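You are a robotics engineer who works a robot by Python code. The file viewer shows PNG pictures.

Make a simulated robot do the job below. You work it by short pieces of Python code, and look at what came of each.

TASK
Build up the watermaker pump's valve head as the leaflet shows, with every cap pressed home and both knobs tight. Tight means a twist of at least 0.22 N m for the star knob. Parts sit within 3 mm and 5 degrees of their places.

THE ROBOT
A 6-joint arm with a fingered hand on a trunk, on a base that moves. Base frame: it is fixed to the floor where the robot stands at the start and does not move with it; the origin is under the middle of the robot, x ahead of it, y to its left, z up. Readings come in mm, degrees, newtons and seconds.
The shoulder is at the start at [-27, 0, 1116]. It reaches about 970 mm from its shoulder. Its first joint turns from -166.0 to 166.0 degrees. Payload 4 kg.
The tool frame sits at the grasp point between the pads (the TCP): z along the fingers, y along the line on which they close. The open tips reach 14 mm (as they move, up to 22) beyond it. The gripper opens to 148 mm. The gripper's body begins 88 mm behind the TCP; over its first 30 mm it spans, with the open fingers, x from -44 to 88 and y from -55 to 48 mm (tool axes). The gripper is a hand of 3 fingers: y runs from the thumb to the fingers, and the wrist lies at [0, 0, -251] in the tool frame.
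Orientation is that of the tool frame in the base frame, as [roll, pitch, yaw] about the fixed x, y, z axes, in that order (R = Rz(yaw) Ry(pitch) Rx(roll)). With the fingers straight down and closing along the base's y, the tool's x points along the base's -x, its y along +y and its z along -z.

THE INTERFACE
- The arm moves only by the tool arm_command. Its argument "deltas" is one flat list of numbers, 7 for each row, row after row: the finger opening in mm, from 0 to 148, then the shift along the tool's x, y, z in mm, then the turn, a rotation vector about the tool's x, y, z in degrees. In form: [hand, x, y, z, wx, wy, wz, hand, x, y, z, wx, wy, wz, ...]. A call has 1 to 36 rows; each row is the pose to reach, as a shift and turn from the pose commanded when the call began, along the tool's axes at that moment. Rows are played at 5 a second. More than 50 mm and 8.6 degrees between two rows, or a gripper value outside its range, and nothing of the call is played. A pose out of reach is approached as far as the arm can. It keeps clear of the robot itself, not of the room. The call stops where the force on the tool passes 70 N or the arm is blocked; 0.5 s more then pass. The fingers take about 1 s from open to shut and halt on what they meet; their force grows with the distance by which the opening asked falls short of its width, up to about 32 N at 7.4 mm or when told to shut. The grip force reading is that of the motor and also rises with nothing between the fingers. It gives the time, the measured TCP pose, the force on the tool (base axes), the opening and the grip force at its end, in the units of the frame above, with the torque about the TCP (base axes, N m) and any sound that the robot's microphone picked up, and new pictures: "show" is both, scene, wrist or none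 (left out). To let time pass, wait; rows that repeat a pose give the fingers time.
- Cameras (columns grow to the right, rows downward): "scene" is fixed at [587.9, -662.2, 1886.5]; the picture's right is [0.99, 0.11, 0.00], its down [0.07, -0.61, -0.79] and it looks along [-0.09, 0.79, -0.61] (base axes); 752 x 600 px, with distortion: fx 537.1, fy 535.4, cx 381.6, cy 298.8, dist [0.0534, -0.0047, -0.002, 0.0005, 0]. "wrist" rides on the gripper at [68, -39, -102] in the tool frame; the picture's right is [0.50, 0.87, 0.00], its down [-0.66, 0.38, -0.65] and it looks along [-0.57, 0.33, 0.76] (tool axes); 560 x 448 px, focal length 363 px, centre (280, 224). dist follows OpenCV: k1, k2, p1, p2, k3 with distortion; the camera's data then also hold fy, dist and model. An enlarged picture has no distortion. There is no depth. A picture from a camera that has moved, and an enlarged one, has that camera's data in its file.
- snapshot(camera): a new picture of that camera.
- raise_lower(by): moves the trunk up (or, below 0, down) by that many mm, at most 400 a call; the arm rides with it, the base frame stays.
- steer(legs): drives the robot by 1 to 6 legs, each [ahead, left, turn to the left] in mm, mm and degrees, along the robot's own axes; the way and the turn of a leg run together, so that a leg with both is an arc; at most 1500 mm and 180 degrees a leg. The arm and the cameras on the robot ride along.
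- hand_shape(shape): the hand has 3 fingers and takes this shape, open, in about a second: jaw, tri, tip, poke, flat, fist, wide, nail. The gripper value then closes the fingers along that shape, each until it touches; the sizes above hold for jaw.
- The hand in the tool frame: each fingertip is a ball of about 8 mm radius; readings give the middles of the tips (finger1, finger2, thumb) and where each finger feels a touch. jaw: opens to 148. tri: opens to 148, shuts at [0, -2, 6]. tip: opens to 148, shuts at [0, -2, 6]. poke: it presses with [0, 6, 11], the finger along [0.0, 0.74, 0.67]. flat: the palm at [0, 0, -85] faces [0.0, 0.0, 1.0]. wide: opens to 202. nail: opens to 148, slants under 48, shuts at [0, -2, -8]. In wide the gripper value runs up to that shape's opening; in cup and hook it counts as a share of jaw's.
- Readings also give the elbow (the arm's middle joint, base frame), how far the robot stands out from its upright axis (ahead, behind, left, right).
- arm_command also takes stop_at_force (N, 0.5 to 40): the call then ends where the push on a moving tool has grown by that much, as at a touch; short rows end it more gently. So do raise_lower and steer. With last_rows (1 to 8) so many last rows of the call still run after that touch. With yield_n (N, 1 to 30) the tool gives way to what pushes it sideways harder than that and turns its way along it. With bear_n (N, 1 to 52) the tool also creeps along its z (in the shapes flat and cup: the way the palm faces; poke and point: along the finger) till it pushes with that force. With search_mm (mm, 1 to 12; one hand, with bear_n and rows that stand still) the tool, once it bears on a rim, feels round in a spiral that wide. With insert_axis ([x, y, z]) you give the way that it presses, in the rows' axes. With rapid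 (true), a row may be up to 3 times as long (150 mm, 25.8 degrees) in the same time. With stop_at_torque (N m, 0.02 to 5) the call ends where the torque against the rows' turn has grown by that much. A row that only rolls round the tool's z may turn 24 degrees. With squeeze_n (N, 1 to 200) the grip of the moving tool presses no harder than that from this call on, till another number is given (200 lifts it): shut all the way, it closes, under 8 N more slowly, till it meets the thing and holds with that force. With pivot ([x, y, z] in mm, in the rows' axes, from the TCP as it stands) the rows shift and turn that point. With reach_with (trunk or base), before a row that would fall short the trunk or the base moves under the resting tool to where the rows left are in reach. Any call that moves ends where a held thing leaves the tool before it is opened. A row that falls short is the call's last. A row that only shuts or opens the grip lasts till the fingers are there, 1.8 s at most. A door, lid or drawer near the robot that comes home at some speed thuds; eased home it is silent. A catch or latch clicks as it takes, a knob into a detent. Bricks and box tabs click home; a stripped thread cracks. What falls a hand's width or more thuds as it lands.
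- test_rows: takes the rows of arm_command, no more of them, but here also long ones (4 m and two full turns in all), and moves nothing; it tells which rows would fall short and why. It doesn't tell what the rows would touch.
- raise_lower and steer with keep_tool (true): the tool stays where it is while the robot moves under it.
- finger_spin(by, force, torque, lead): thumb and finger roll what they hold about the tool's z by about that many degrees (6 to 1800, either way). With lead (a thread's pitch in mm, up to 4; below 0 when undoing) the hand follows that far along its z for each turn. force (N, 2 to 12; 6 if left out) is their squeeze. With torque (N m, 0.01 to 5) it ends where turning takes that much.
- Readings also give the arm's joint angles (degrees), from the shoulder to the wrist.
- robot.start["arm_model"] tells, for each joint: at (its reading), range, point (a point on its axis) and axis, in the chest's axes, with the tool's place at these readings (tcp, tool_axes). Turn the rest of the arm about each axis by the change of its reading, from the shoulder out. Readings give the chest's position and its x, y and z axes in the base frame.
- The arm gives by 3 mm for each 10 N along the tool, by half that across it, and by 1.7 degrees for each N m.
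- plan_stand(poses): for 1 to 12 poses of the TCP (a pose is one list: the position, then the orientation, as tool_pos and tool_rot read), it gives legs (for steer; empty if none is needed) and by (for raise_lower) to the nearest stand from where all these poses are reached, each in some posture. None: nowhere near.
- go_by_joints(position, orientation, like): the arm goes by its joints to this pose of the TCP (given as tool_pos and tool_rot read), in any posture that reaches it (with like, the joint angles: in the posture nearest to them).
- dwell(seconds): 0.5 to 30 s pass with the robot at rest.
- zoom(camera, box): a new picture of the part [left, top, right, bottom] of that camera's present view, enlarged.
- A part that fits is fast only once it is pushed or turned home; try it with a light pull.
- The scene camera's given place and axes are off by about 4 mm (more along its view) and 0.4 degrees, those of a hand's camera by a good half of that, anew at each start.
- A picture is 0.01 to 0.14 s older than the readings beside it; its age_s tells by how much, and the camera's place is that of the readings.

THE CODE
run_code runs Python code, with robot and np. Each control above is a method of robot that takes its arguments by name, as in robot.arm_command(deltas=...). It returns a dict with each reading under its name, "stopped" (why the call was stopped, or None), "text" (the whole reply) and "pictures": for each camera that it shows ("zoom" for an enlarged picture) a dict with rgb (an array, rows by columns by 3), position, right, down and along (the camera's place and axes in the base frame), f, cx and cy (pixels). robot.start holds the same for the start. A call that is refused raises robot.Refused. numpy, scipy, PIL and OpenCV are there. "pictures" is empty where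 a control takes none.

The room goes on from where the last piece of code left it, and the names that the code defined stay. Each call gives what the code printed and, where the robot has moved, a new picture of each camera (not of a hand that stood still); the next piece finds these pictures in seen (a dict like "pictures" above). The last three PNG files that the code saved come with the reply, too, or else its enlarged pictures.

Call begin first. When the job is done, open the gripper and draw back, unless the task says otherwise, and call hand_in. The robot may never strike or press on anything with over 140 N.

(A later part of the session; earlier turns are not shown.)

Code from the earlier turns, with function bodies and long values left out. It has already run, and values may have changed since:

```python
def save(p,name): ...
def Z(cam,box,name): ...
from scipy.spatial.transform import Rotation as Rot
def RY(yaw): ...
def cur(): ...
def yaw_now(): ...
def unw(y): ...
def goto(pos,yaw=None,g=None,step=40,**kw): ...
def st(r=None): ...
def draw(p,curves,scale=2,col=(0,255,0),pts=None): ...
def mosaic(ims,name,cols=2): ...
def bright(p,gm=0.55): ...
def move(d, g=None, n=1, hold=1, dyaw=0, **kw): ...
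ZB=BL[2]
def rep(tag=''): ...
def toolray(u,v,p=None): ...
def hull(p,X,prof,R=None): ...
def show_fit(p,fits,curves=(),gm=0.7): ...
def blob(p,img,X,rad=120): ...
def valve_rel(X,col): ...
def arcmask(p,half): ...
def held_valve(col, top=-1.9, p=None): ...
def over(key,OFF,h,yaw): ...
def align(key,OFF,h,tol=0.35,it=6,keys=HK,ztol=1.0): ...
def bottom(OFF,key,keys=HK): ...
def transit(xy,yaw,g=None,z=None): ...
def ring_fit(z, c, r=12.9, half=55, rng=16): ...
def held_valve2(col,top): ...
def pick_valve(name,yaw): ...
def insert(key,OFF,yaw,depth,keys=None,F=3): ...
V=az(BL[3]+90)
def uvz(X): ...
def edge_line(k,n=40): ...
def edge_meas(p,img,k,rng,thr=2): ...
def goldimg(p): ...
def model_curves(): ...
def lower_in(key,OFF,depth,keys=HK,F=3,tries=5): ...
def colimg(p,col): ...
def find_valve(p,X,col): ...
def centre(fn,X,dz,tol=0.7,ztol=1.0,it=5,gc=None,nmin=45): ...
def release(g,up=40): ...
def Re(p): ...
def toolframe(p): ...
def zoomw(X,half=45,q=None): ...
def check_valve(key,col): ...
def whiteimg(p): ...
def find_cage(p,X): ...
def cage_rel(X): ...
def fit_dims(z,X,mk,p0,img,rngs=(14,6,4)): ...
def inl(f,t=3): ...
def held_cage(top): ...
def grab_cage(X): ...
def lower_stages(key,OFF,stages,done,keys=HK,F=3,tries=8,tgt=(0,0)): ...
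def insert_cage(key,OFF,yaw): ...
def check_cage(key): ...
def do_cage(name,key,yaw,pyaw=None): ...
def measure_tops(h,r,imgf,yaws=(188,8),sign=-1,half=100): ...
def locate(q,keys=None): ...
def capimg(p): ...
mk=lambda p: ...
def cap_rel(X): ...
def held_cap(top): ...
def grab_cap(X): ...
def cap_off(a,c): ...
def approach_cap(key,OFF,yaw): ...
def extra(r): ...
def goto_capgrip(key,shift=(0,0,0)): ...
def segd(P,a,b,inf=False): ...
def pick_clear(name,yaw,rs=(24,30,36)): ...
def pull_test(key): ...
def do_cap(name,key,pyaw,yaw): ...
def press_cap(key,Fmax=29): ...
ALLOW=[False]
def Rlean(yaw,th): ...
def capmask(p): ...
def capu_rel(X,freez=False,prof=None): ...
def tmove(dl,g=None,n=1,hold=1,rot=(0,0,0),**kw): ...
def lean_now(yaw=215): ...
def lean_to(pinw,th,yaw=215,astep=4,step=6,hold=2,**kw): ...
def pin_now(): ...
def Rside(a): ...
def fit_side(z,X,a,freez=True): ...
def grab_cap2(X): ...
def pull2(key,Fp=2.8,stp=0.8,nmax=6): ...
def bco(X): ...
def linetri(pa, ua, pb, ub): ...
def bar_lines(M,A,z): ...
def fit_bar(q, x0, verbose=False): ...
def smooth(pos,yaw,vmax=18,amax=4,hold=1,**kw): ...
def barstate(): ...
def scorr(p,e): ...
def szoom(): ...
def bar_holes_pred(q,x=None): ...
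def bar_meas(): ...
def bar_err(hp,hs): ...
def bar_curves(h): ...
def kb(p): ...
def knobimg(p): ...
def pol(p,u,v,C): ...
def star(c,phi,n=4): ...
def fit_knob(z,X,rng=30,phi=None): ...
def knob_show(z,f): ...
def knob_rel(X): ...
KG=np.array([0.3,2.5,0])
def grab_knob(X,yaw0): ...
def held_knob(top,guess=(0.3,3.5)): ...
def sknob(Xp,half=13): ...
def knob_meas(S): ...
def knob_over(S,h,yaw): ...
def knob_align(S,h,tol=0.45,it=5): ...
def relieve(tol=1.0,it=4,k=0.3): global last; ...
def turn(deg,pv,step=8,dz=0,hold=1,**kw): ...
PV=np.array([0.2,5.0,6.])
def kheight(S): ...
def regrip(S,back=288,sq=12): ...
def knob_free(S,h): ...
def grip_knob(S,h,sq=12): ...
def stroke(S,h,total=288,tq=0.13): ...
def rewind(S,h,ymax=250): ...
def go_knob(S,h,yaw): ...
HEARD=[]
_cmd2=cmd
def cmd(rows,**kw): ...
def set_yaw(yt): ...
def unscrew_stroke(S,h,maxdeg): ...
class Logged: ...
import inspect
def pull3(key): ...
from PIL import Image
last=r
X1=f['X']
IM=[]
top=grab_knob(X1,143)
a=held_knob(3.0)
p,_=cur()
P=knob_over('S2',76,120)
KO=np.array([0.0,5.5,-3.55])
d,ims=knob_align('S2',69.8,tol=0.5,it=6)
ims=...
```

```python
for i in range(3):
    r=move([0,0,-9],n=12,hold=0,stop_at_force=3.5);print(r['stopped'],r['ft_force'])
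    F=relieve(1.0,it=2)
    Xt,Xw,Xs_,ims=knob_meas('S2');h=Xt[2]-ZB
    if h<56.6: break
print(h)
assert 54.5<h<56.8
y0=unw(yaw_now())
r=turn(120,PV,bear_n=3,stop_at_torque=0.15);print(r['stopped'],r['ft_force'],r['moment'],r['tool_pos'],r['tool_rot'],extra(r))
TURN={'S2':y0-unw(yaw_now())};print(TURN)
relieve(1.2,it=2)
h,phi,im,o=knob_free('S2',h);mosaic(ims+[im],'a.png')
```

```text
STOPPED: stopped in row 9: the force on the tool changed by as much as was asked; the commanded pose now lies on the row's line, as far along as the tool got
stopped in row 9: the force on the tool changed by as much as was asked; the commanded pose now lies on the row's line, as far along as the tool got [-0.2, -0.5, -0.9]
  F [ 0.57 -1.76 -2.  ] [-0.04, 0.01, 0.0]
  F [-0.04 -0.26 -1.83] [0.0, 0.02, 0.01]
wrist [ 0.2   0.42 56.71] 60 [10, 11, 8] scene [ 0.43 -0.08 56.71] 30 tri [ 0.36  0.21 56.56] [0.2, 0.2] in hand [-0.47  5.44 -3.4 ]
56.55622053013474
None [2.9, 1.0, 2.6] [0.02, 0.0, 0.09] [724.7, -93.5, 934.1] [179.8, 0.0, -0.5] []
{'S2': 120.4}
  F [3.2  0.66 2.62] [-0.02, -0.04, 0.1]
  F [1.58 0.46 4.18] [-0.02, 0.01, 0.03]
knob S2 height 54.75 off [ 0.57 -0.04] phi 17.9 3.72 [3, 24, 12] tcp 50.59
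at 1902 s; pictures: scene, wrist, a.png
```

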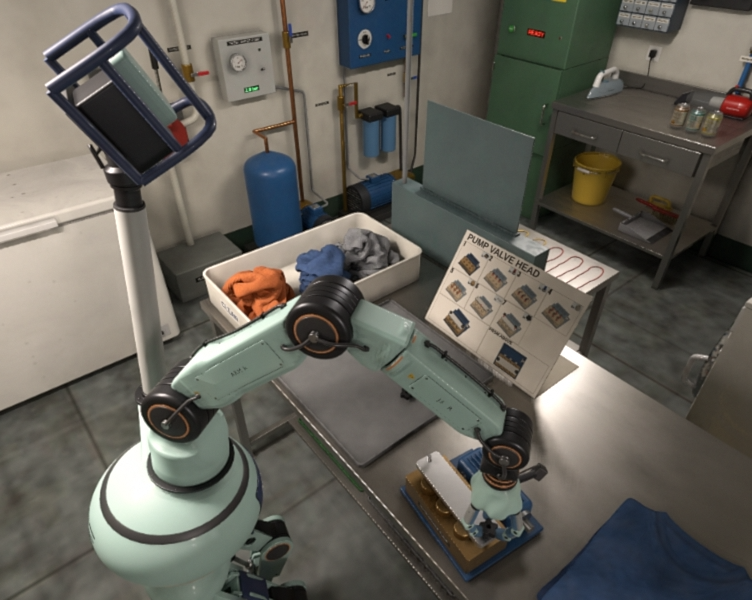

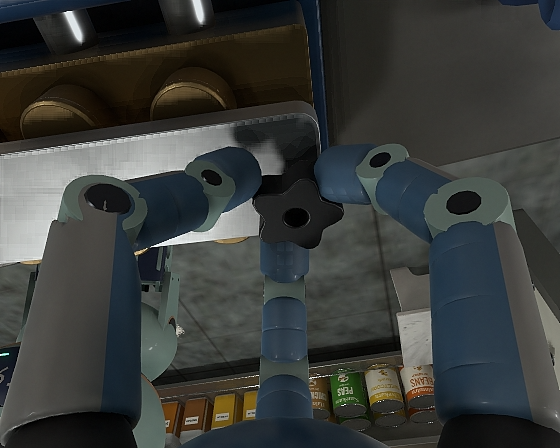

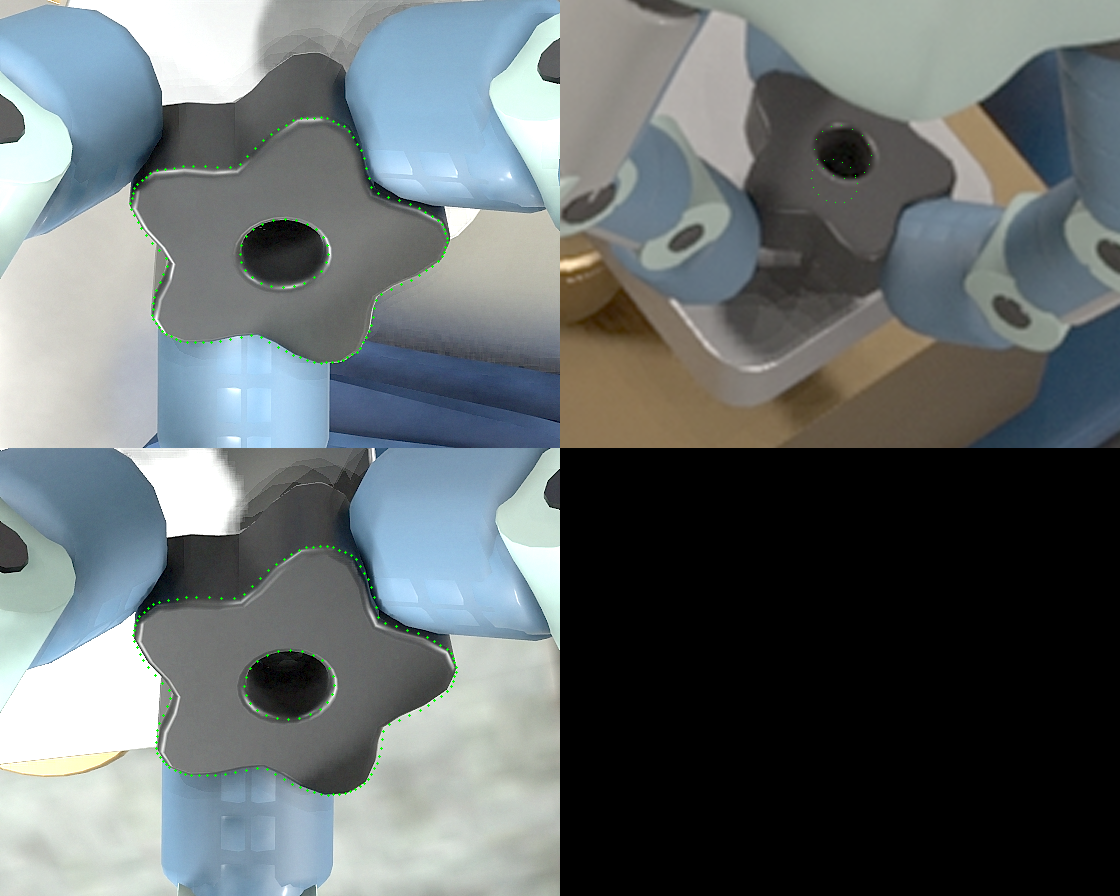

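```python
S='S2';h=55.2;ims=[]
for i in range(4):
    hm,im=rewind(S,h)
    hp_=55.7-TURN[S]/360*1.25;print('measured',hm,'by turns',hp_,'yaw',unw(yaw_now()))
    h=hp_ if abs(hm-hp_)>1.2 else (hm+hp_)/2
    if h<51.9: break
    tot=min(288,(h-51.2)/1.25*360)
    done,stp=stroke(S,h,tot,tq=0.13);TURN[S]+=done;h-=done/360*1.25
    if stp or len(HEARD)>3: break
cmd([[50,0,0,0,0,0,0]]*3)
hm,phi,im,o=knob_free(S,h);print(TURN,hm,55.7-TURN[S]/360*1.25);Image.fromarray(im).save('b.png')
save(szoom(),'a.png')
```

```text
4] []
  F [ 5.34 -1.25 33.36] [-0.58, 0.04, 0.45]
  F [ 3.27 -1.1  32.75] [-0.55, 0.08, 0.42]
  turned 34 [1.8, 0.6, 33.2] [-0.58, 0.06, 0.49] []
  turned 35 [6.1, -1.4, 37.1] [-0.65, 0.03, 0.53] []
  F [ 6.07 -0.68 35.6 ] [-0.6, 0.04, 0.53]
  F [ 1.65  0.   35.48] [-0.55, 0.08, 0.52]
  turned 35 [1.6, -0.1, 35.6] [-0.57, 0.11, 0.56] []
  turned 37 [4.7, 0.6, 38.8] [-0.6, 0.12, 0.63] []
  F [ 4.1  -0.63 38.4 ] [-0.58, 0.12, 0.59]
  F [ 4.18  0.51 35.66] [-0.57, 0.08, 0.55]
  turned 38 [0.6, -1.6, 35.9] [-0.62, 0.14, 0.55] []
  turned 40 [4.0, -1.5, 40.9] [-0.64, 0.14, 0.61] []
  F [ 3.39 -1.88 40.6 ] [-0.63, 0.09, 0.63]
  F [ 3.49 -1.36 37.66] [-0.67, 0.09, 0.6]
  turned 41 [3.9, -0.2, 41.2] [-0.64, 0.07, 0.67] []
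  F [ 3.49 -1.3  40.7 ] [-0.63, 0.08, 0.71]
  F [ 0.69  0.37 37.69] [-0.59, 0.14, 0.63]
  turned 42 [4.2, -1.3, 41.3] [-0.63, 0.08, 0.69] []
  F [ 3.82 -1.71 40.92] [-0.63, 0.04, 0.69]
  F [ 1.86 -2.22 38.01] [-0.6, 0.09, 0.62]
  turned 43 [1.8, 0.4, 41.6] [-0.54, 0.17, 0.7] []
  turned 45 [3.8, -1.5, 43.5] [-0.55, 0.02, 0.71] []
  F [ 3.7  -2.32 43.16] [-0.55, 0.02, 0.74]
  F [ 1.48  0.07 43.29] [-0.46, 0.03, 0.67]
  turned 46 [3.0, -2.1, 43.9] [-0.53, -0.06, 0.71] []
  F [ 3.65 -1.69 43.44] [-0.46, -0.08, 0.74]
  F [ 1.63 -1.46 43.15] [-0.49, 0.01, 0.75]
  turned 47 [2.0, -2.6, 42.8] [-0.48, -0.04, 0.73] []
  F [ 1.35 -1.89 42.97] [-0.45, -0.05, 0.72]
  F [ 1.34  0.04 45.13] [-0.35, -0.02, 0.74]
  turned 48 [3.6, -0.1, 46.0] [-0.32, -0.15, 0.71] []
  F [ 3.11 -1.38 46.97] [-0.19, -0.18, 0.71]
  F [ 1.15 -3.24 44.54] [-0.09, -0.21, 0.61]
  turned 49 [1.0, -3.0, 44.4] [-0.07, -0.22, 0.58] []
  F [ 1.45 -2.42 44.66] [-0.06, -0.2, 0.58]
  F [-0.4  -4.34 45.11] [-0.03, -0.2, 0.62]
  turned 50 [-0.4, -2.5, 48.3] [-0.02, -0.22, 0.64] []
  F [-0.2  -2.56 47.79] [-0.02, -0.15, 0.64]
  F [-0.19 -2.34 47.88] [-0.03, -0.2, 0.63]
  turned 52 [-0.3, -1.9, 47.4] [0.0, -0.17, 0.67] []
  turned 53 [1.8, -4.6, 50.4] [-0.08, -0.2, 0.73] []
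  F [ 2.87 -4.2  50.64] [-0.03, -0.19, 0.7]
  F [ 2.37 -1.89 50.71] [-0.01, -0.25, 0.69]
  turned 54 [0.5, -2.0, 52.7] [0.02, -0.15, 0.77] []
  turned 55 [3.7, -4.3, 53.4] [0.01, -0.15, 0.77] []
  F [ 2.78 -5.02 53.  ] [0.07, -0.21, 0.8]
  F [ 2.39 -2.93 54.74] [0.1, -0.18, 0.85]
  turned 56 [2.0, -3.4, 57.2] [0.04, -0.13, 0.97] []
  F [ 2.89 -2.88 56.77] [0.08, -0.15, 0.93]
  F [ 0.61 -2.67 55.25] [0.08, -0.16, 0.87]
  turned 57 [0.4, -2.6, 55.9] [0.09, -0.09, 0.94] []
  F [ 0.11 -2.59 55.04] [0.11, -0.14, 0.96]
  F [-0.38 -0.88 55.13] [0.14, -0.13, 0.94]
  turned 58 [2.4, -2.8, 58.8] [0.03, -0.09, 1.01] []
  F [ 2.68 -2.99 57.76] [0.11, -0.09, 0.98]
  F [ 0.   -0.86 55.26] [0.13, -0.08, 0.96]
  turned 59 [2.3, -2.1, 58.5] [0.08, -0.1, 1.0] []
  F [ 2.86 -2.47 57.78] [0.09, -0.08, 0.98]
  F [ 2.33 -0.73 57.73] [0.15, -0.09, 1.05]
  turned 60 [1.2, -0.6, 57.6] [0.13, -0.08, 1.04] []
  turned 61 [4.2, -2.5, 60.4] [0.1, -0.06, 1.09] []
  F [ 2.93 -2.77 60.7 ] [0.12, -0.08, 1.07]
  F [ 3.23 -2.91 60.44] [0.1, -0.06, 1.06]
  turned 62 [4.0, -0.9, 60.0] [0.17, -0.06, 1.08] []
  F [ 2.86 -1.05 60.49] [0.19, -0.1, 1.09]
  F [ 3.11 -2.16 58.81] [0.18, -0.09, 1.04]
  turned 63 [2.5, -3.1, 59.1] [0.08, -0.1, 1.06] []
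  F [ 2.92 -2.8  58.44] [0.14, -0.06, 1.06]
  F [-0.17 -0.22 58.34] [0.16, -0.04, 1.1]
  turned 63 [2.5, -1.8, 58.9] [0.05, -0.09, 1.11] []
  F [ 2.45 -2.78 58.64] [0.08, -0.09, 1.06]
  F [-0.11 -0.87 57.88] [0.1, -0.1, 1.12]
  turned 64 [2.6, -3.2, 61.6] [0.08, -0.05, 1.13] []
  F [ 3.12 -2.44 60.62] [0.07, -0.1, 1.12]
  F [ 0.56 -1.52 61.15] [0.11, -0.09, 1.1]
  turned 64 [2.6, -0.8, 57.9] [0.11, -0.21, 1.1] []
  F [ 2.01  0.2  58.51] [0.06, -0.17, 1.08]
  F [ 2.83 -2.32 60.58] [0.07, -0.18, 1.11]
  turned 66 [1.4, -1.5, 61.5] [0.06, -0.07, 1.17] []
  turned 67 [3.5, -4.1, 63.5] [-0.01, -0.21, 1.22] []
  F [ 3.17 -3.59 62.67] [0.04, -0.17, 1.14]
  F [ 5.2  -3.13 60.69] [-0.01, -0.21, 1.16]
  turned 67 [1.6, -1.9, 60.5] [0.07, -0.14, 1.14] []
  turned 68 [1.9, -3.1, 63.3] [-0.02, -0.18, 1.26] []
  F [ 2.4  -2.95 62.99] [-0.02, -0.17, 1.2]
  F [-0.04 -3.18 60.15] [0.01, -0.22, 1.16]
  turned 69 [2.8, -3.0, 63.3] [-0.02, -0.2, 1.15] []
  F [ 2.46 -3.66 63.2 ] [-0.03, -0.22, 1.22]
  F [-0.57  0.45 62.67] [0.09, -0.25, 1.19]
  turned 70 [1.5, -0.5, 63.8] [0.06, -0.12, 1.25] []
  turned 72 [5.0, -3.2, 65.4] [0.01, -0.18, 1.24] []
  F [ 5.31 -3.34 65.97] [0.01, -0.21, 1.26]
  F [ 1.27  1.36 61.64] [0.04, -0.21, 1.18]
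  turned 72 [2.3, -1.3, 63.2] [0.0, -0.2, 1.27] []
  F [ 2.61 -0.7  63.91] [-0.01, -0.21, 1.22]
  F [ 2.42 -2.78 61.49] [-0.06, -0.25, 1.21]
  turned 72 [2.5, -1.5, 61.8] [-0.03, -0.26, 1.25] []
  F [ 2.43 -1.14 61.51] [-0.03, -0.26, 1.2]
  F [-0.17 -0.84 59.33] [0.02, -0.24, 1.17]
  turned 73 [2.3, -0.4, 62.3] [-0.08, -0.17, 1.25] []
  turned 74 [2.5, -3.7, 63.4] [-0.07, -0.2, 1.29] []
  F [ 2.16 -3.47 63.61] [-0.03, -0.23, 1.26]
  F [ 2.29 -1.16 64.09] [-0.04, -0.16, 1.31]
  turned 75 [1.5, -0.6, 64.3] [-0.03, -0.21, 1.31] []
  turned 77 [2.2, -3.5, 63.6] [0.14, -0.45, 1.03] []
  F [ 1.5  -4.   62.83] [0.11, -0.51, 1.04]
  F [ 1.01 -1.07 60.69] [0.11, -0.47, 1.03]
  turned 77 [2.2, -1.5, 61.7] [0.16, -0.51, 1.04] []
  F [ 0.45 -0.94 62.35] [0.21, -0.55, 1.0]
  turned 78 [2.3, -3.0, 61.9] [0.09, -0.48, 1.05] []
  F [ 1.85 -3.31 63.05] [0.18, -0.51, 1.03]
  F [ 1.1  -0.63 60.5 ] [0.23, -0.52, 1.01]
  turned 79 [1.1, -1.6, 62.8] [0.09, -0.5, 1.12] []
  turned 80 [3.9, -3.1, 64.9] [0.11, -0.53, 1.23] []
  F [ 3.97 -3.16 63.8 ] [0.07, -0.55, 1.14]
  F [ 1.1  -1.4  62.48] [0.11, -0.58, 1.12]
  turned 80 [1.2, -2.7, 60.3] [-0.01, -0.49, 1.19] []
  F [ 1.15 -3.37 60.56] [0.0, -0.54, 1.17]
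  F [ 0.87 -1.55 62.63] [0.05, -0.48, 1.17]
  turned 81 [1.5, -1.4, 62.0] [0.06, -0.48, 1.27] []
  turned 82 [2.6, -2.8, 64.5] [0.15, -0.46, 1.33] []
  F [ 2.65 -1.36 64.56] [0.13, -0.48, 1.29]
  F [ 1.16 -3.49 62.53] [0.07, -0.58, 1.3]
  turned 83 [3.0, -3.0, 65.2] [0.13, -0.47, 1.35] []
  F [ 3.5  -2.76 65.35] [0.14, -0.48, 1.26]
  F [ 1.13 -1.08 65.24] [0.17, -0.51, 1.28]
  turned 83 [2.8, -1.0, 64.7] [0.08, -0.62, 1.34] []
  F [ 3.33 -0.85 65.2 ] [0.17, -0.52, 1.3]
  F [ 3.06  1.3  65.37] [0.17, -0.47, 1.28]
  turned 84 [3.1, -1.3, 62.3] [0.13, -0.51, 1.32] []
  F [ 3.06 -1.51 63.2 ] [0.11, -0.48, 1.29]
  F [ 1.16 -1.35 62.92] [0.14, -0.48, 1.31]
  turned 85 [2.3, -1.7, 61.4] [0.22, -0.71, 1.18] []
  F [ 1.52 -1.53 62.15] [0.22, -0.68, 1.17]
  F [-1.66 -1.5  61.97] [0.29, -0.65, 1.17]
  turned 86 [-20.3, 4.7, 34.2] [0.57, -0.74, 0.71] []
  F [-21.28   4.7   31.01] [0.53, -0.73, 0.8]
STOPPED: stopped in row 1: the held thing left the tool; the commanded pose is now the measured one
time_s: 2227.5
tool_pos: [705.8, -119.9, 903.7]
tool_rot: [125.6, 20.7, 124.1]
ft_force: [-6.6, 4.6, 11.3]
moment: [0.21, -0.39, 0.29]
opening: 24.2
grip_force: 4.9
shape: tip
fingertips: [[12.5, 29.6, 3.8], [-11.8, -0.1, 2.5], [0.0, -9.2, 2.2]]
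touch: [[9.8, 28.6, 10.4], [-7.3, 3.1, 2.8], [-0.1, -3.4, 3.5]]
joint angles: [54.7, 37.9, 0.0, 123.7, 126.0, 53.0, 172.9]
elbow: [416.5, -106.5, 1362.6]
joints allow a turn about the tool's z of: [0.0, -340.0]
trunk travel left (down, up): [-266.0, 51.0]
robot x, y, heading: [171.3, 0.5, 29.7]
stands out: [436.0, 285.0, 335.0, 408.0]
chest position: [120.4, -29.8, 1119.5]
chest axes: [[0.8598, 0.491, -0.14], [-0.496, 0.8683, -0.0011], [0.121, 0.0703, 0.9902]]
stopped in row 1: the held thing left the tool; the commanded pose is now the measured one
Traceback (most recent call last):
  File "code97", line 7, in relieve
    move([F[0]*k,F[1]*k,0],hold=1)
    ~~~~^^^^^^^^^^^^^^^^^^^^^^^^^^
  File "code22", line 29, in move
    return cmd(rows+[rows[-1]]*hold,**kw)
  File "code104", line 5, in cmd
    r=_cmd2(rows,**kw)
  File "code61", line 5, in cmd
    if r['stopped'] and 'left the tool' in r['stopped'] and not ALLOW[0]: print(r['text']);raise RuntimeError('lost it')
                                                                                           ^^^^^^^^^^^^^^^^^^^^^^^^^^^^^
RuntimeError: lost it
at 2228 s; pictures: scene, wrist, 2646_zoom.png, 2650_zoom.png
```

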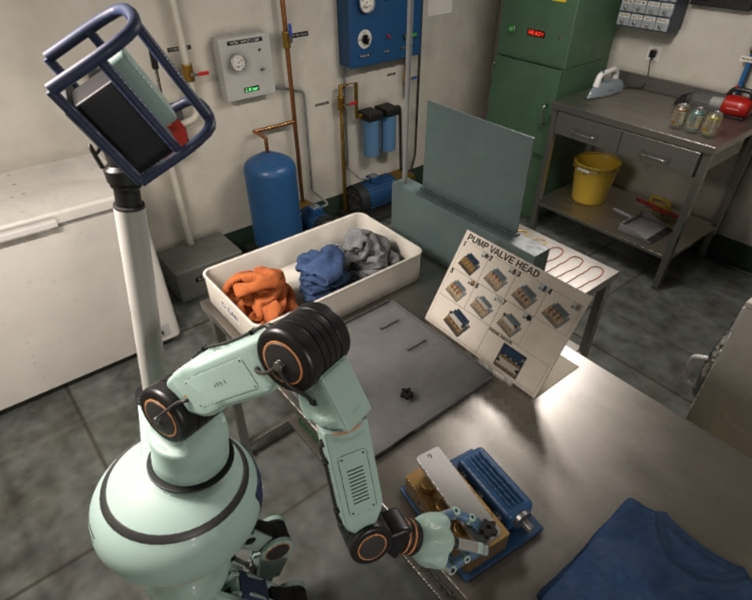

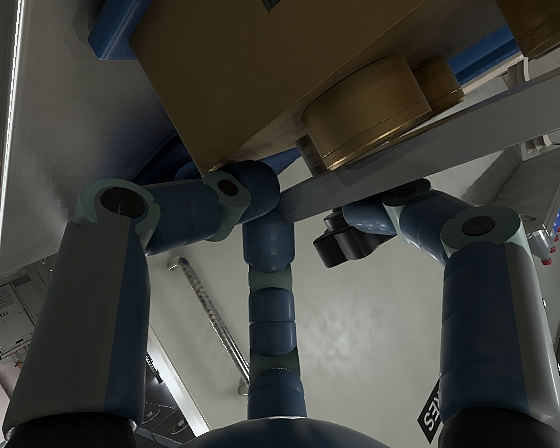

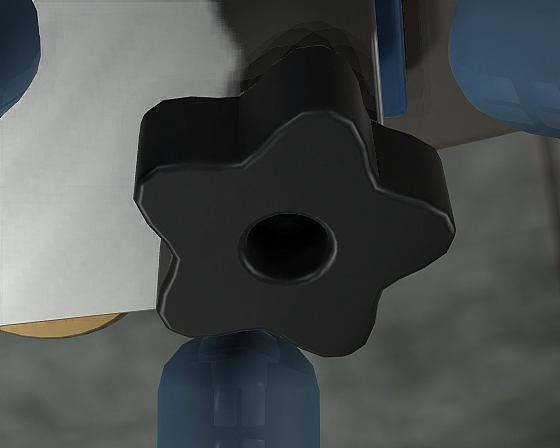

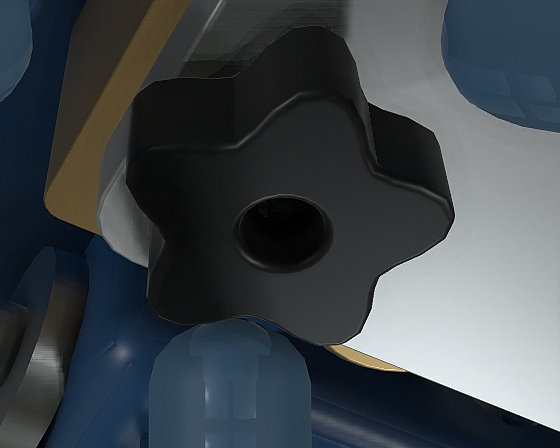

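```python
print(HEARD)
r=robot.dwell(seconds=0.6);last=r;print(r['text'])
zs=szoom();save(zs,'a.png')
z=Z('scene',[440,490,540,570],'b.png')
p=robot.snapshot(camera='wrist')['pictures']['wrist']
Image.fromarray(bright(p,0.6)).resize((1120,896)).save('c.png')
R=Rot.from_euler('xyz',r['tool_rot'],degrees=True).as_matrix();t=np.array(r['tool_pos'])
print('axes',R.T);print('tcp',uvz(t))
for f in r['fingertips']: print(uvz(t+R@np.array(f)))
print([ (j['at'],j['range']) for j in robot.start['arm_model']['joints']] if 'joints' in robot.start['arm_model'] else robot.start['arm_model'])
```

```text
[(1411.0, 'heard: snap'), (1643.1, 'heard: pop'), (1673.5, 'heard: snap')]
time_s: 2228.1
tool_pos: [705.6, -120.3, 904.0]
tool_rot: [125.4, 20.8, 123.6]
ft_force: [-8.9, 3.3, 12.9]
mean force: [-8.23, 4.04, 13.07]
moment: [0.31, -0.36, 0.25]
opening: 25.1
grip_force: 4.9
shape: tip
fingertips: [[12.5, 29.6, 3.8], [-13.1, 0.6, 2.3], [0.6, -14.2, 3.3]]
touch: [[10.4, 29.0, 10.9], [-7.5, 5.3, 3.2], -]
joint angles: [54.6, 37.9, 0.0, 123.8, 126.6, 52.9, 172.8]
elbow: [416.5, -106.5, 1362.6]
trunk travel left (down, up): [-266.0, 51.0]
robot x, y, heading: [170.9, 0.6, 29.7]
stands out: [436.0, 285.0, 335.0, 409.0]
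chest position: [119.9, -30.5, 1120.3]
chest axes: [[0.86, 0.4908, -0.1398], [-0.4959, 0.8684, -0.0013], [0.1208, 0.0704, 0.9902]]
axes [[-0.52  0.78 -0.36]
 [ 0.32  0.56  0.76]
 [ 0.79  0.28 -0.54]]
tcp [ 98.65 -28.88  21.32]
[80.76 -7.23 37.38]
[111.33 -27.61  25.18]
[102.45 -34.72   8.5 ]
{'at': [20.2, 2.37, 0.0, 103.66, 3.05, 66.37, -111.23], 'range': [[-164.0, 164.0], [-84.0, 118.0], [0.0, 0.0], [2.0, 147.0], [-164.0, 164.0], [-115.0, 115.0], [-172.0, 172.0]], 'point': [[30.0, 0.0, -167.5], [30.0, 0.0, 0.0], [34.4, -1.6, 112.2], [80.2, -18.5, 372.5], [189.8, -58.8, 378.5], [401.8, -136.8, 313.6], [411.7, -136.8, 244.3]], 'axis': [[0.0, 0.0, -1.0], [0.3453, 0.9385, 0.0], [0.0, 0.0, 0.0], [0.3453, 0.9385, 0.0], [0.902, -0.3318, -0.2762], [0.3586, 0.9321, 0.0511], [0.1412, 0.0, -0.99]], 'slides': [False, False, False, False, False, False, False], 'tcp': [437.2, -136.8, 65.4], 'tool_axes': [[-0.99, 0.0, -0.1412], [0.0, 1.0, 0.0], [0.1412, 0.0, -0.99]]}
at 2231 s; pictures: scene, wrist, a.png, b.png, c.png
```

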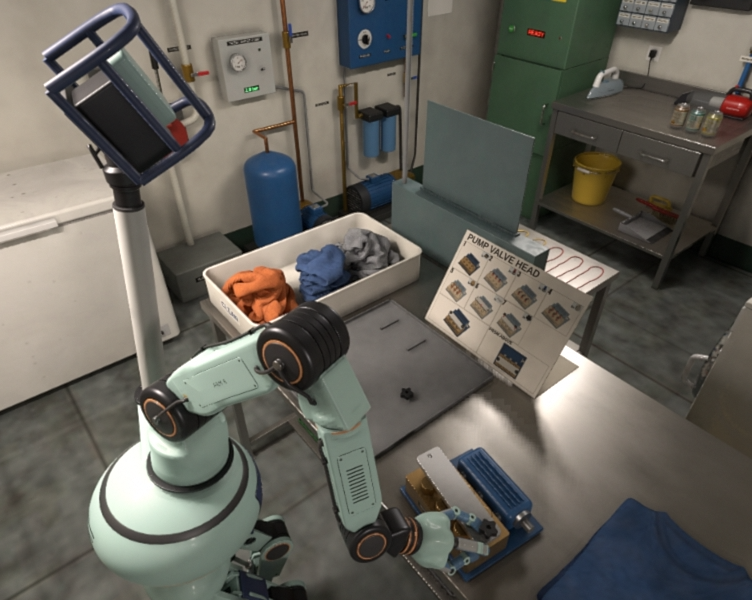

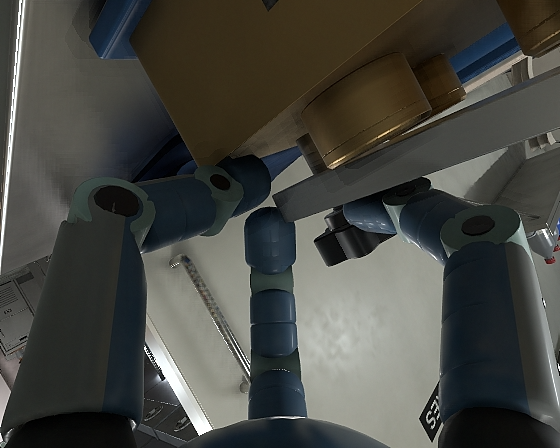

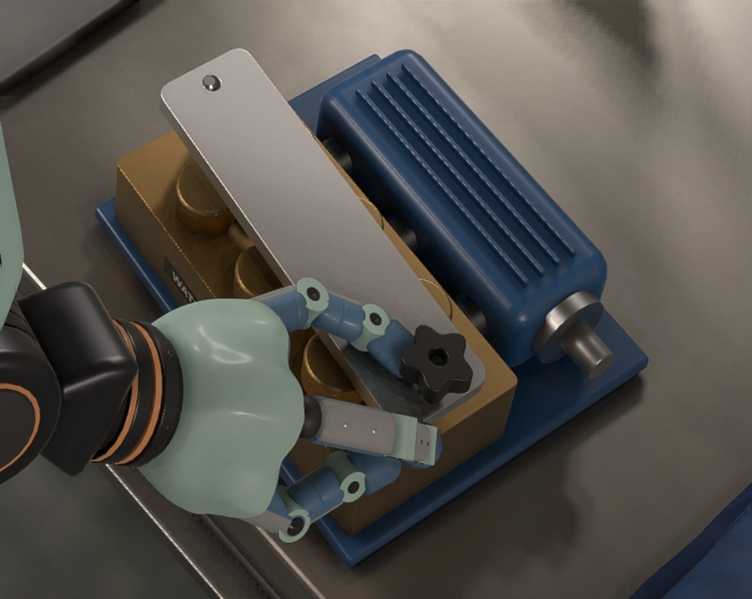

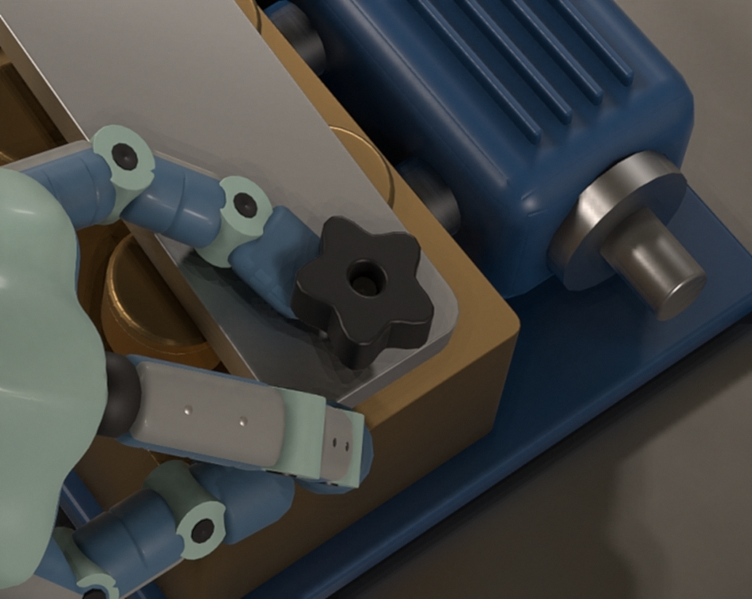

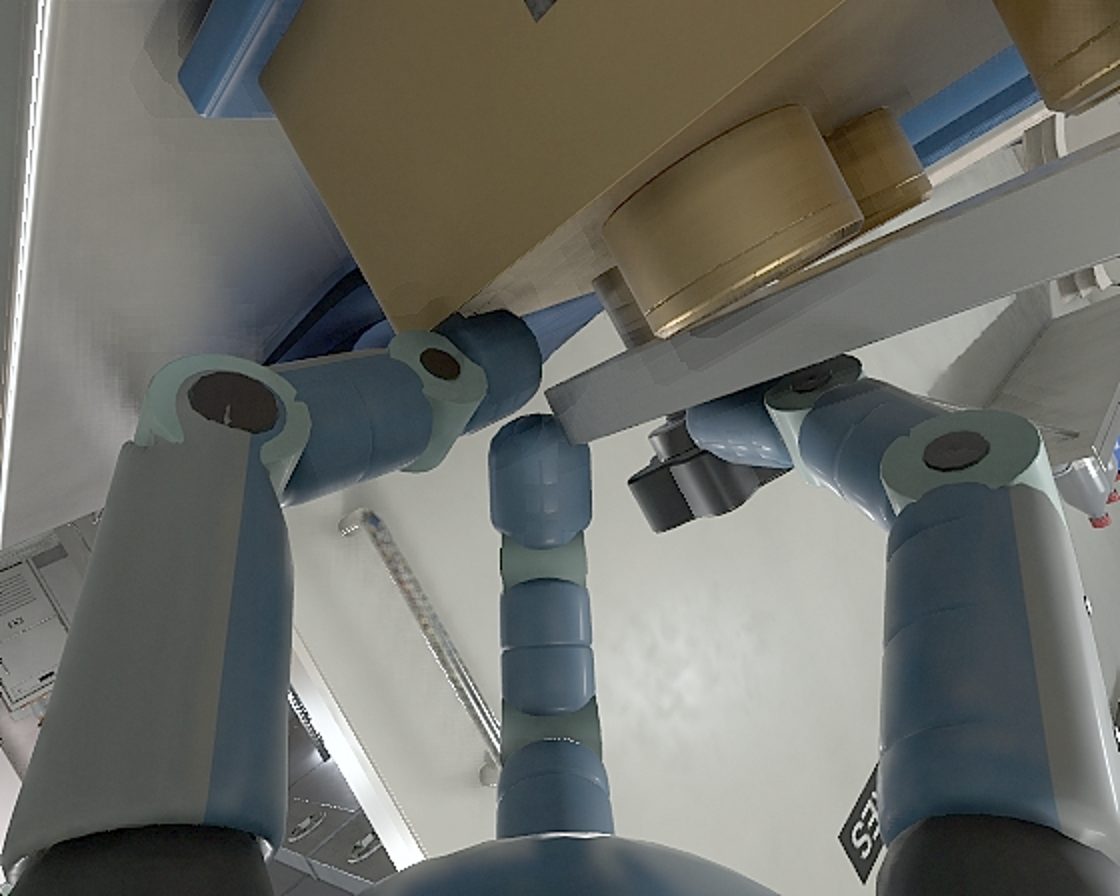

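```python
ALLOW[0]=True
def rawmove(dw,g,n=3,hold=1,rv=(0,0,0),**kw):
    R=Rot.from_euler('xyz',last['tool_rot'],degrees=True).as_matrix();dl=R.T@np.array(dw,float)
    rows=[[g]+list(dl*(i+1)/n)+list(np.array(rv,float)*(i+1)/n) for i in range(n)]
    rows=rows+[rows[-1]]*hold
    return rows
def show(r):
    R=Rot.from_euler('xyz',r['tool_rot'],degrees=True).as_matrix();t=np.array(r['tool_pos'])
    print(r['stopped'],uvz(t),r['tool_rot'],r['ft_force'],r['joint angles'],[uvz(t+R@np.array(f)).round(0).tolist() for f in r['fingertips']],r.get('touch'))
dirw=-0.6*V+np.array([0,0,0.8])
tr=robot.test_rows(deltas=[float(v) for row in rawmove(dirw*40,25,n=8,hold=0) for v in row]);print(tr['text'])
for g in (12,18):
    r=cmd(rawmove(dirw*4,g,n=4,hold=1));last=r;show(r)
    if np.linalg.norm(r['ft_force'])>22: break
save(szoom(),'a.png')
```

```text
would fall short: row 5, 6, 7, 8 (row 5: joint 6 at its end (1 is at the shoulder); short by 6.0 mm and 1.0 degrees; another posture of the arm reaches the last pose; with reach_with the robot looks for a place from which the rows are in reach)
fingertips at the last pose, as now bent (base frame): [[697.0, -109.0, 946.0], [699.0, -144.0, 935.0], [688.0, -143.0, 918.0]]
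None [ 97.33 -30.9   23.22] [125.3, 21.3, 123.6] [-4.4, 4.6, 15.8] [54.7, 37.5, 0.0, 124.1, 126.8, 53.2, 172.2] [[80.0, -11.0, 36.0], [109.0, -25.0, 31.0], [101.0, -36.0, 12.0]] [[12.3, 26.2, 11.7], [-6.7, 3.8, 5.4], [2.1, -7.2, 6.8]]
STOPPED: stopped in row 4: the held thing left the tool; the commanded pose is now the measured one
stopped in row 4: the held thing left the tool; the commanded pose is now the measured one [ 98.23 -31.21  26.92] [125.1, 21.3, 123.2] [-1.5, 2.4, 8.6] [55.0, 36.8, 0.0, 124.7, 126.7, 53.4, 172.5] [[89.0, -19.0, 35.0], [106.0, -27.0, 32.0], [102.0, -36.0, 15.0]] [[6.4, 13.4, 10.0], [-3.5, 1.0, 7.1], None]
at 2237 s; pictures: scene, wrist, a.png
```

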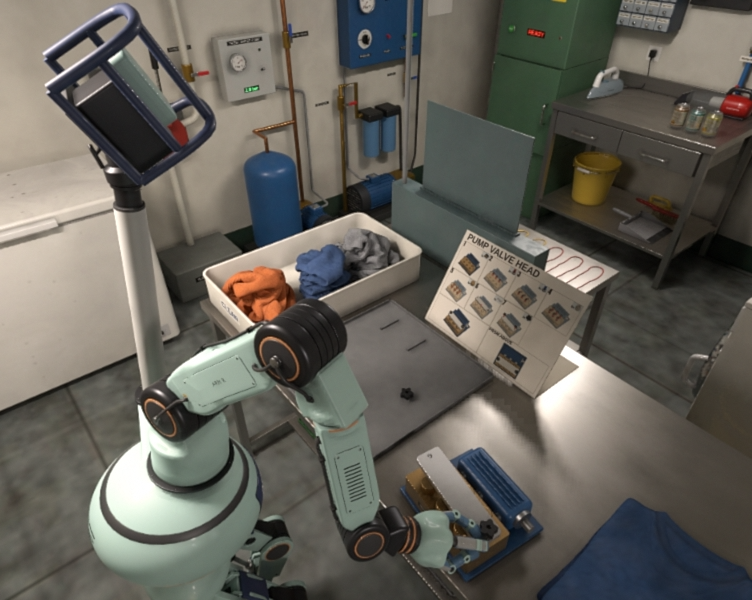

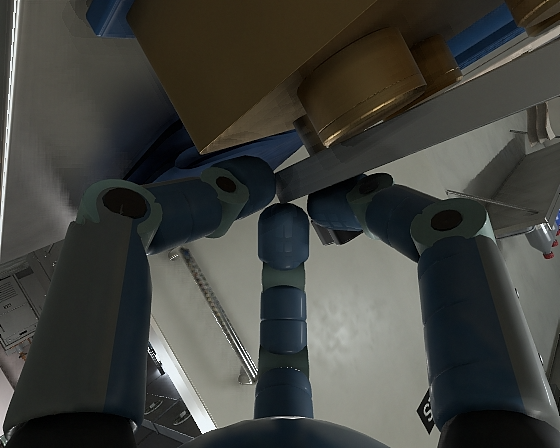

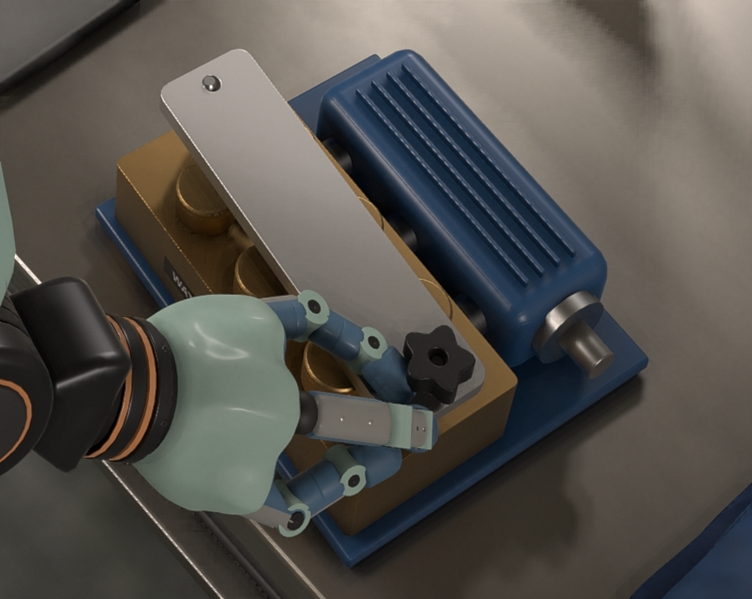

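```python
dirw=-0.7*V+np.array([0,0,0.7])
for g in (22,26,32,38):
    r=cmd(rawmove(dirw*4,g,n=4,hold=1,rv=(0,0,-1.5)));last=r;show(r)
    if np.linalg.norm(r['ft_force'])>16: break
print(HEARD);save(szoom(),'a.png')
```

```text
None [ 97.61 -34.28  28.52] [125.7, 22.1, 124.1] [1.7, -1.3, 4.3] [55.2, 36.7, 0.0, 124.9, 126.5, 53.3, 171.3] [[89.0, -22.0, 38.0], [107.0, -29.0, 35.0], [102.0, -40.0, 15.0]] [[6.7, 17.6, 9.5], None, None]
None [ 98.83 -36.63  32.72] [125.7, 23.4, 124.7] [1.1, -0.1, 7.2] [55.7, 36.1, 0.0, 125.2, 126.0, 53.3, 170.2] [[84.0, -23.0, 38.0], [109.0, -30.0, 41.0], [105.0, -43.0, 20.0]] [[11.7, 12.9, 12.9], None, None]
None [101.35 -38.59  38.32] [126.2, 24.4, 125.6] [3.3, -1.8, 14.9] [56.2, 35.2, 0.0, 125.2, 124.9, 53.0, 169.8] [[80.0, -24.0, 38.0], [118.0, -28.0, 53.0], [110.0, -48.0, 18.0]] [[21.1, 10.8, 14.6], None, None]
None [100.68 -41.24  40.72] [125.9, 25.5, 126.3] [4.0, -2.2, 15.3] [56.6, 35.1, 0.0, 125.4, 124.4, 53.6, 168.7] [[76.0, -27.0, 38.0], [118.0, -30.0, 57.0], [111.0, -52.0, 18.0]] [[25.1, 10.0, 13.9], None, None]
[(1411.0, 'heard: snap'), (1643.1, 'heard: pop'), (1673.5, 'heard: snap')]
at 2244 s; pictures: scene, wrist, a.png
```

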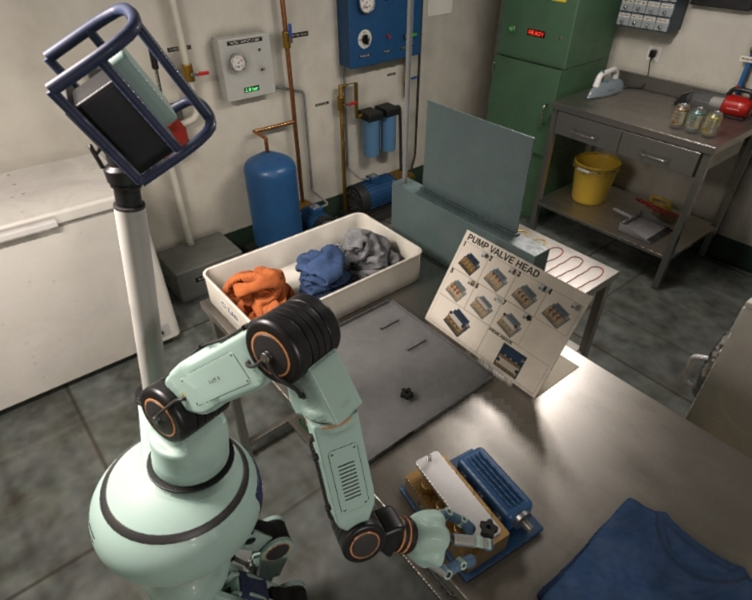

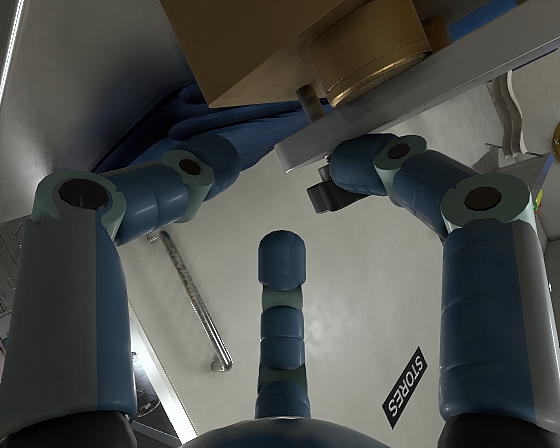

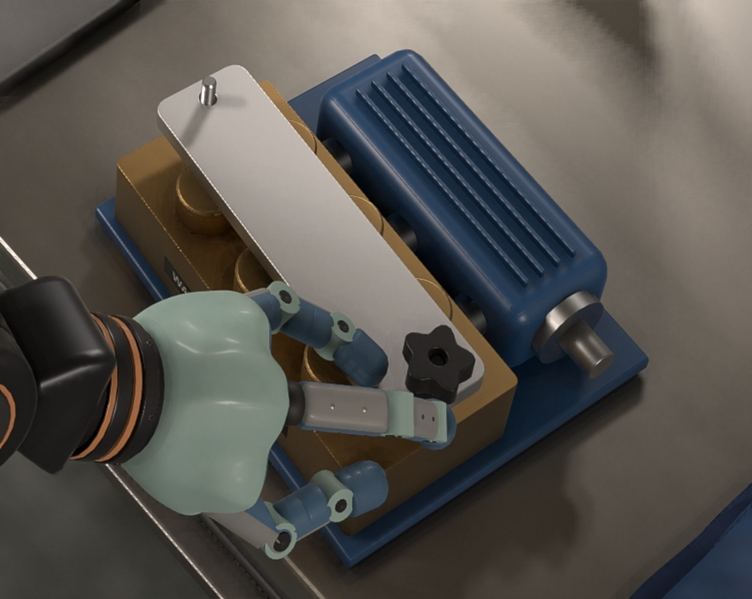

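```python
for dz,rv in ((5,-0.5),(8,-1),(20,-3),(30,-6)):
    rows=rawmove([0,0,dz],38,n=4,hold=1,rv=(0,0,rv))
    tr=robot.test_rows(deltas=[float(v) for row in rows for v in row]);print(tr['text'].split('\n')[0])
    r=cmd(rows);last=r;show(r)
    if np.linalg.norm(r['ft_force'])>16: break
print(HEARD);save(szoom(),'a.png')
```

```text
every row is in reach
None [ 99.63 -40.8   46.22] [126.4, 26.1, 127.2] [4.3, -0.6, 12.2] [56.7, 34.4, 0.0, 125.7, 123.9, 53.2, 168.3] [[74.0, -29.0, 41.0], [117.0, -29.0, 62.0], [110.0, -52.0, 23.0]] [[27.5, 7.5, 15.8], None, None]
every row is in reach
None [ 98.93 -42.03  51.42] [127.3, 26.9, 128.1] [-0.1, 0.1, 1.5] [56.8, 33.2, 0.0, 125.9, 123.0, 52.3, 168.3] [[71.0, -32.0, 41.0], [116.0, -30.0, 67.0], [110.0, -53.0, 29.0]] [[31.5, 4.1, 15.2], None, None]
every row is in reach
None [ 99.93 -43.19  69.12] [128.4, 29.5, 130.2] [-0.1, -0.4, 0.6] [56.9, 30.2, 0.0, 126.4, 121.3, 50.7, 167.9] [[75.0, -31.0, 63.0], [116.0, -31.0, 86.0], [112.0, -54.0, 47.0]] None
every row is in reach
None [ 99.81 -42.2  100.52] [131.0, 34.2, 135.0] [0.3, 0.5, -0.5] [57.6, 25.7, 0.0, 126.3, 117.2, 48.8, 166.9] [[75.0, -32.0, 92.0], [114.0, -28.0, 118.0], [115.0, -53.0, 80.0]] None
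[(1411.0, 'heard: snap'), (1643.1, 'heard: pop'), (1673.5, 'heard: snap')]
at 2250 s; pictures: scene, wrist, a.png
```

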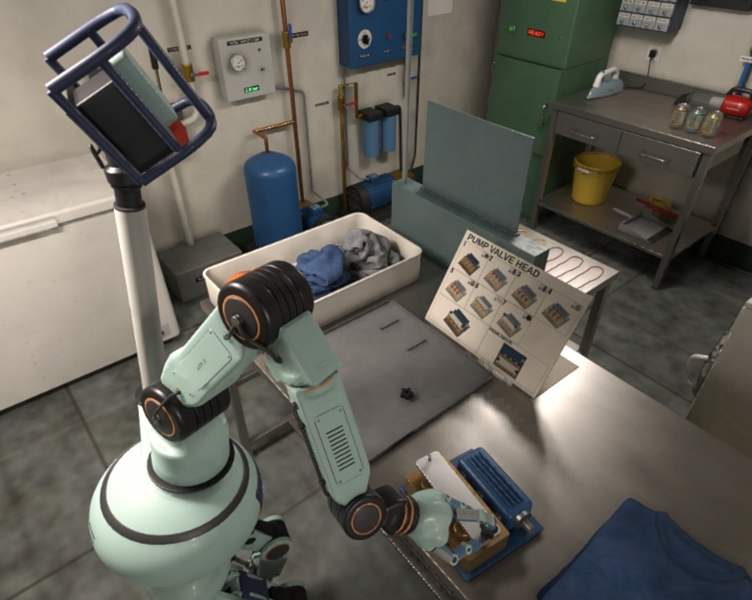

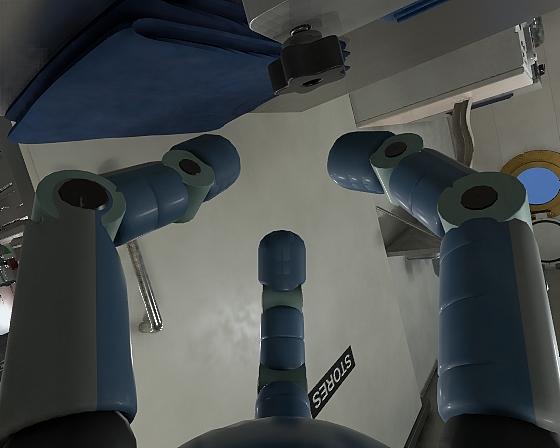

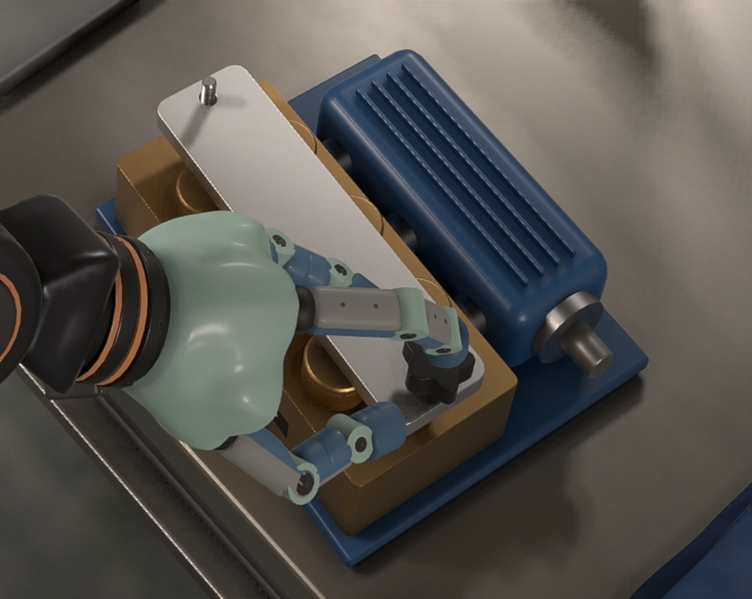

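```python
ALLOW[0]=False
def safe(rows,**kw):
    tr=robot.test_rows(deltas=[float(v) for row in rows for v in row])
    if not tr['text'].startswith('every row is in reach'):
        print(tr['text']);raise RuntimeError('out of reach')
    r=cmd(rows,**kw);return r
r=safe(rawmove([0,0,70],38,n=8,hold=1,rv=(0,0,-30)));last=r;show(r)
r=safe(rawmove([0,0,0],38,n=18,hold=1,rv=(0,0,-130)));last=r;show(r)
R=Rot.from_euler('xyz',last['tool_rot'],degrees=True).as_matrix()
ax=np.cross(R[:,2],[0,0,-1]);ang=np.degrees(np.arccos(-R[2,2]));rv=R.T@(ax/np.linalg.norm(ax))*ang
print(ang,rv)
r=safe(rawmove([0,0,0],38,n=16,hold=1,rv=rv));last=r;show(r)
print([l for l in r['text'].split('\n') if 'joint' in l or 'robot x' in l])
save(szoom(),'a.png')
```

```text
None [ 99.05 -40.73 169.52] [154.6, 53.0, 167.9] [-0.3, -0.3, -0.1] [58.5, 16.2, 0.0, 125.3, 107.1, 45.0, 150.8] [[79.0, -39.0, 150.0], [101.0, -22.0, 188.0], [123.0, -49.0, 159.0]] None
None [ 99.12 -41.29 170.92] [-124.9, -18.2, -59.0] [0.0, 0.2, 0.2] [58.5, 16.2, 0.0, 125.1, 106.8, 45.0, 21.2] [[126.0, -47.0, 165.0], [82.0, -42.0, 151.0], [96.0, -20.0, 188.0]] None
57.07623974218428 [-52.98 -21.24   0.  ]
None [ 98.32 -42.32 168.22] [-180.0, 0.1, -49.3] [0.2, 0.3, -0.9] [43.5, 25.8, 0.0, 83.3, 6.2, 65.1, 123.2] [[123.0, -54.0, 162.0], [76.0, -56.0, 163.0], [97.0, -16.0, 162.0]] None
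['joint angles: [43.5, 25.8, 0.0, 83.3, 6.2, 65.1, 123.2]', "joints allow a turn about the tool's z of: [50.0, -290.0]", 'robot x, y, heading: [171.0, 0.6, 29.7]']
at 2260 s; pictures: scene, wrist, a.png
```

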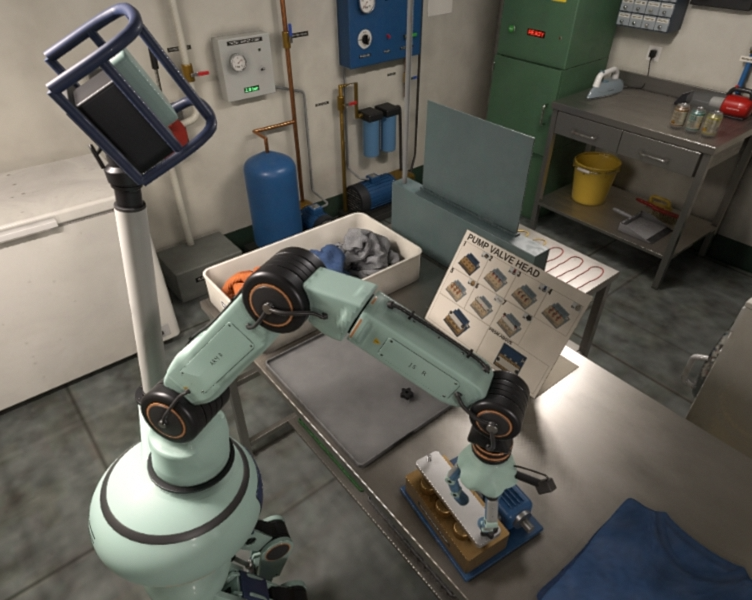

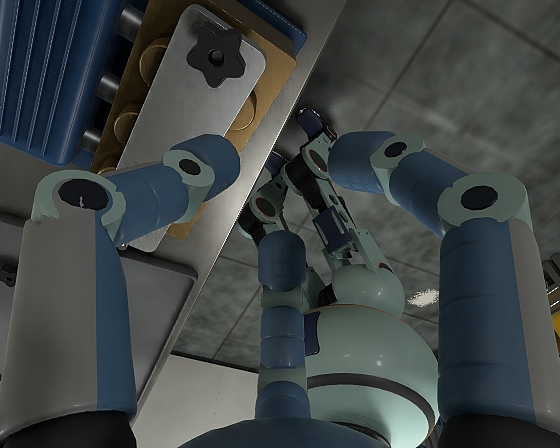

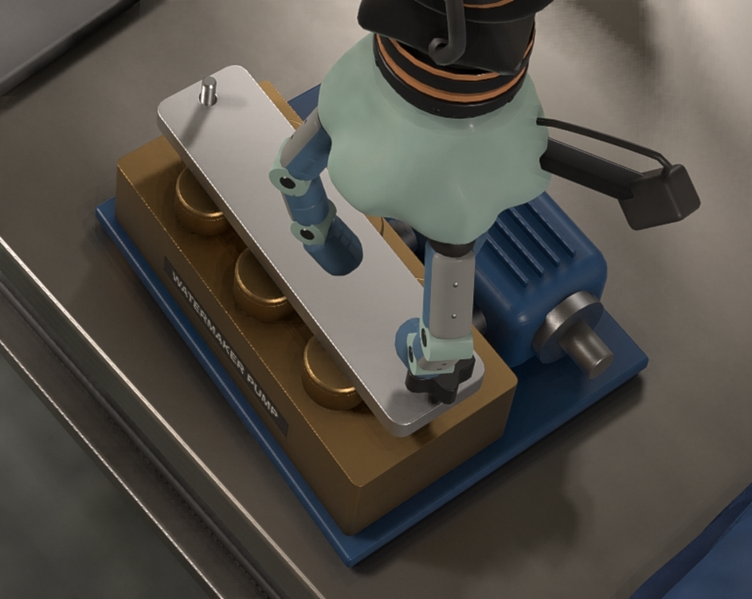

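```python
print(type(robot))
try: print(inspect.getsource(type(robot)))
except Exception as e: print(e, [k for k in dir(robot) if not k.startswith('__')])
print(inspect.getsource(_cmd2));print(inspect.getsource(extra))
goto([600,130,1050],120,g=50)
zs=szoom();Image.fromarray(draw(zs,bar_curves(30.3),scale=2)).save('a.png')
z=Z('scene',[440,490,540,570],'b.png')
st()
```

```text
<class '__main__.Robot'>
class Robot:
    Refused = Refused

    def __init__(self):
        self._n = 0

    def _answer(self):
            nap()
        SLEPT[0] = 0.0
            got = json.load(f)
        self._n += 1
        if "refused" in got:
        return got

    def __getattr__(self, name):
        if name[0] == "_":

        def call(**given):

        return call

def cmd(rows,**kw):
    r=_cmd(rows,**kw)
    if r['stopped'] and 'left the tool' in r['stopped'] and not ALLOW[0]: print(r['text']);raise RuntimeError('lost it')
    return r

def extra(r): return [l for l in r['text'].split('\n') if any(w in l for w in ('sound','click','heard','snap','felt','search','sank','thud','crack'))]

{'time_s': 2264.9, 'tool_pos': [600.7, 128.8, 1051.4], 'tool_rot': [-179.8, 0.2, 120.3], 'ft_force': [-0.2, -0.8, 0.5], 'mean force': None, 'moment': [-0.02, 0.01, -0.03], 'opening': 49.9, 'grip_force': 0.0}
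at 2265 s; pictures: scene, wrist, a.png, b.png
```

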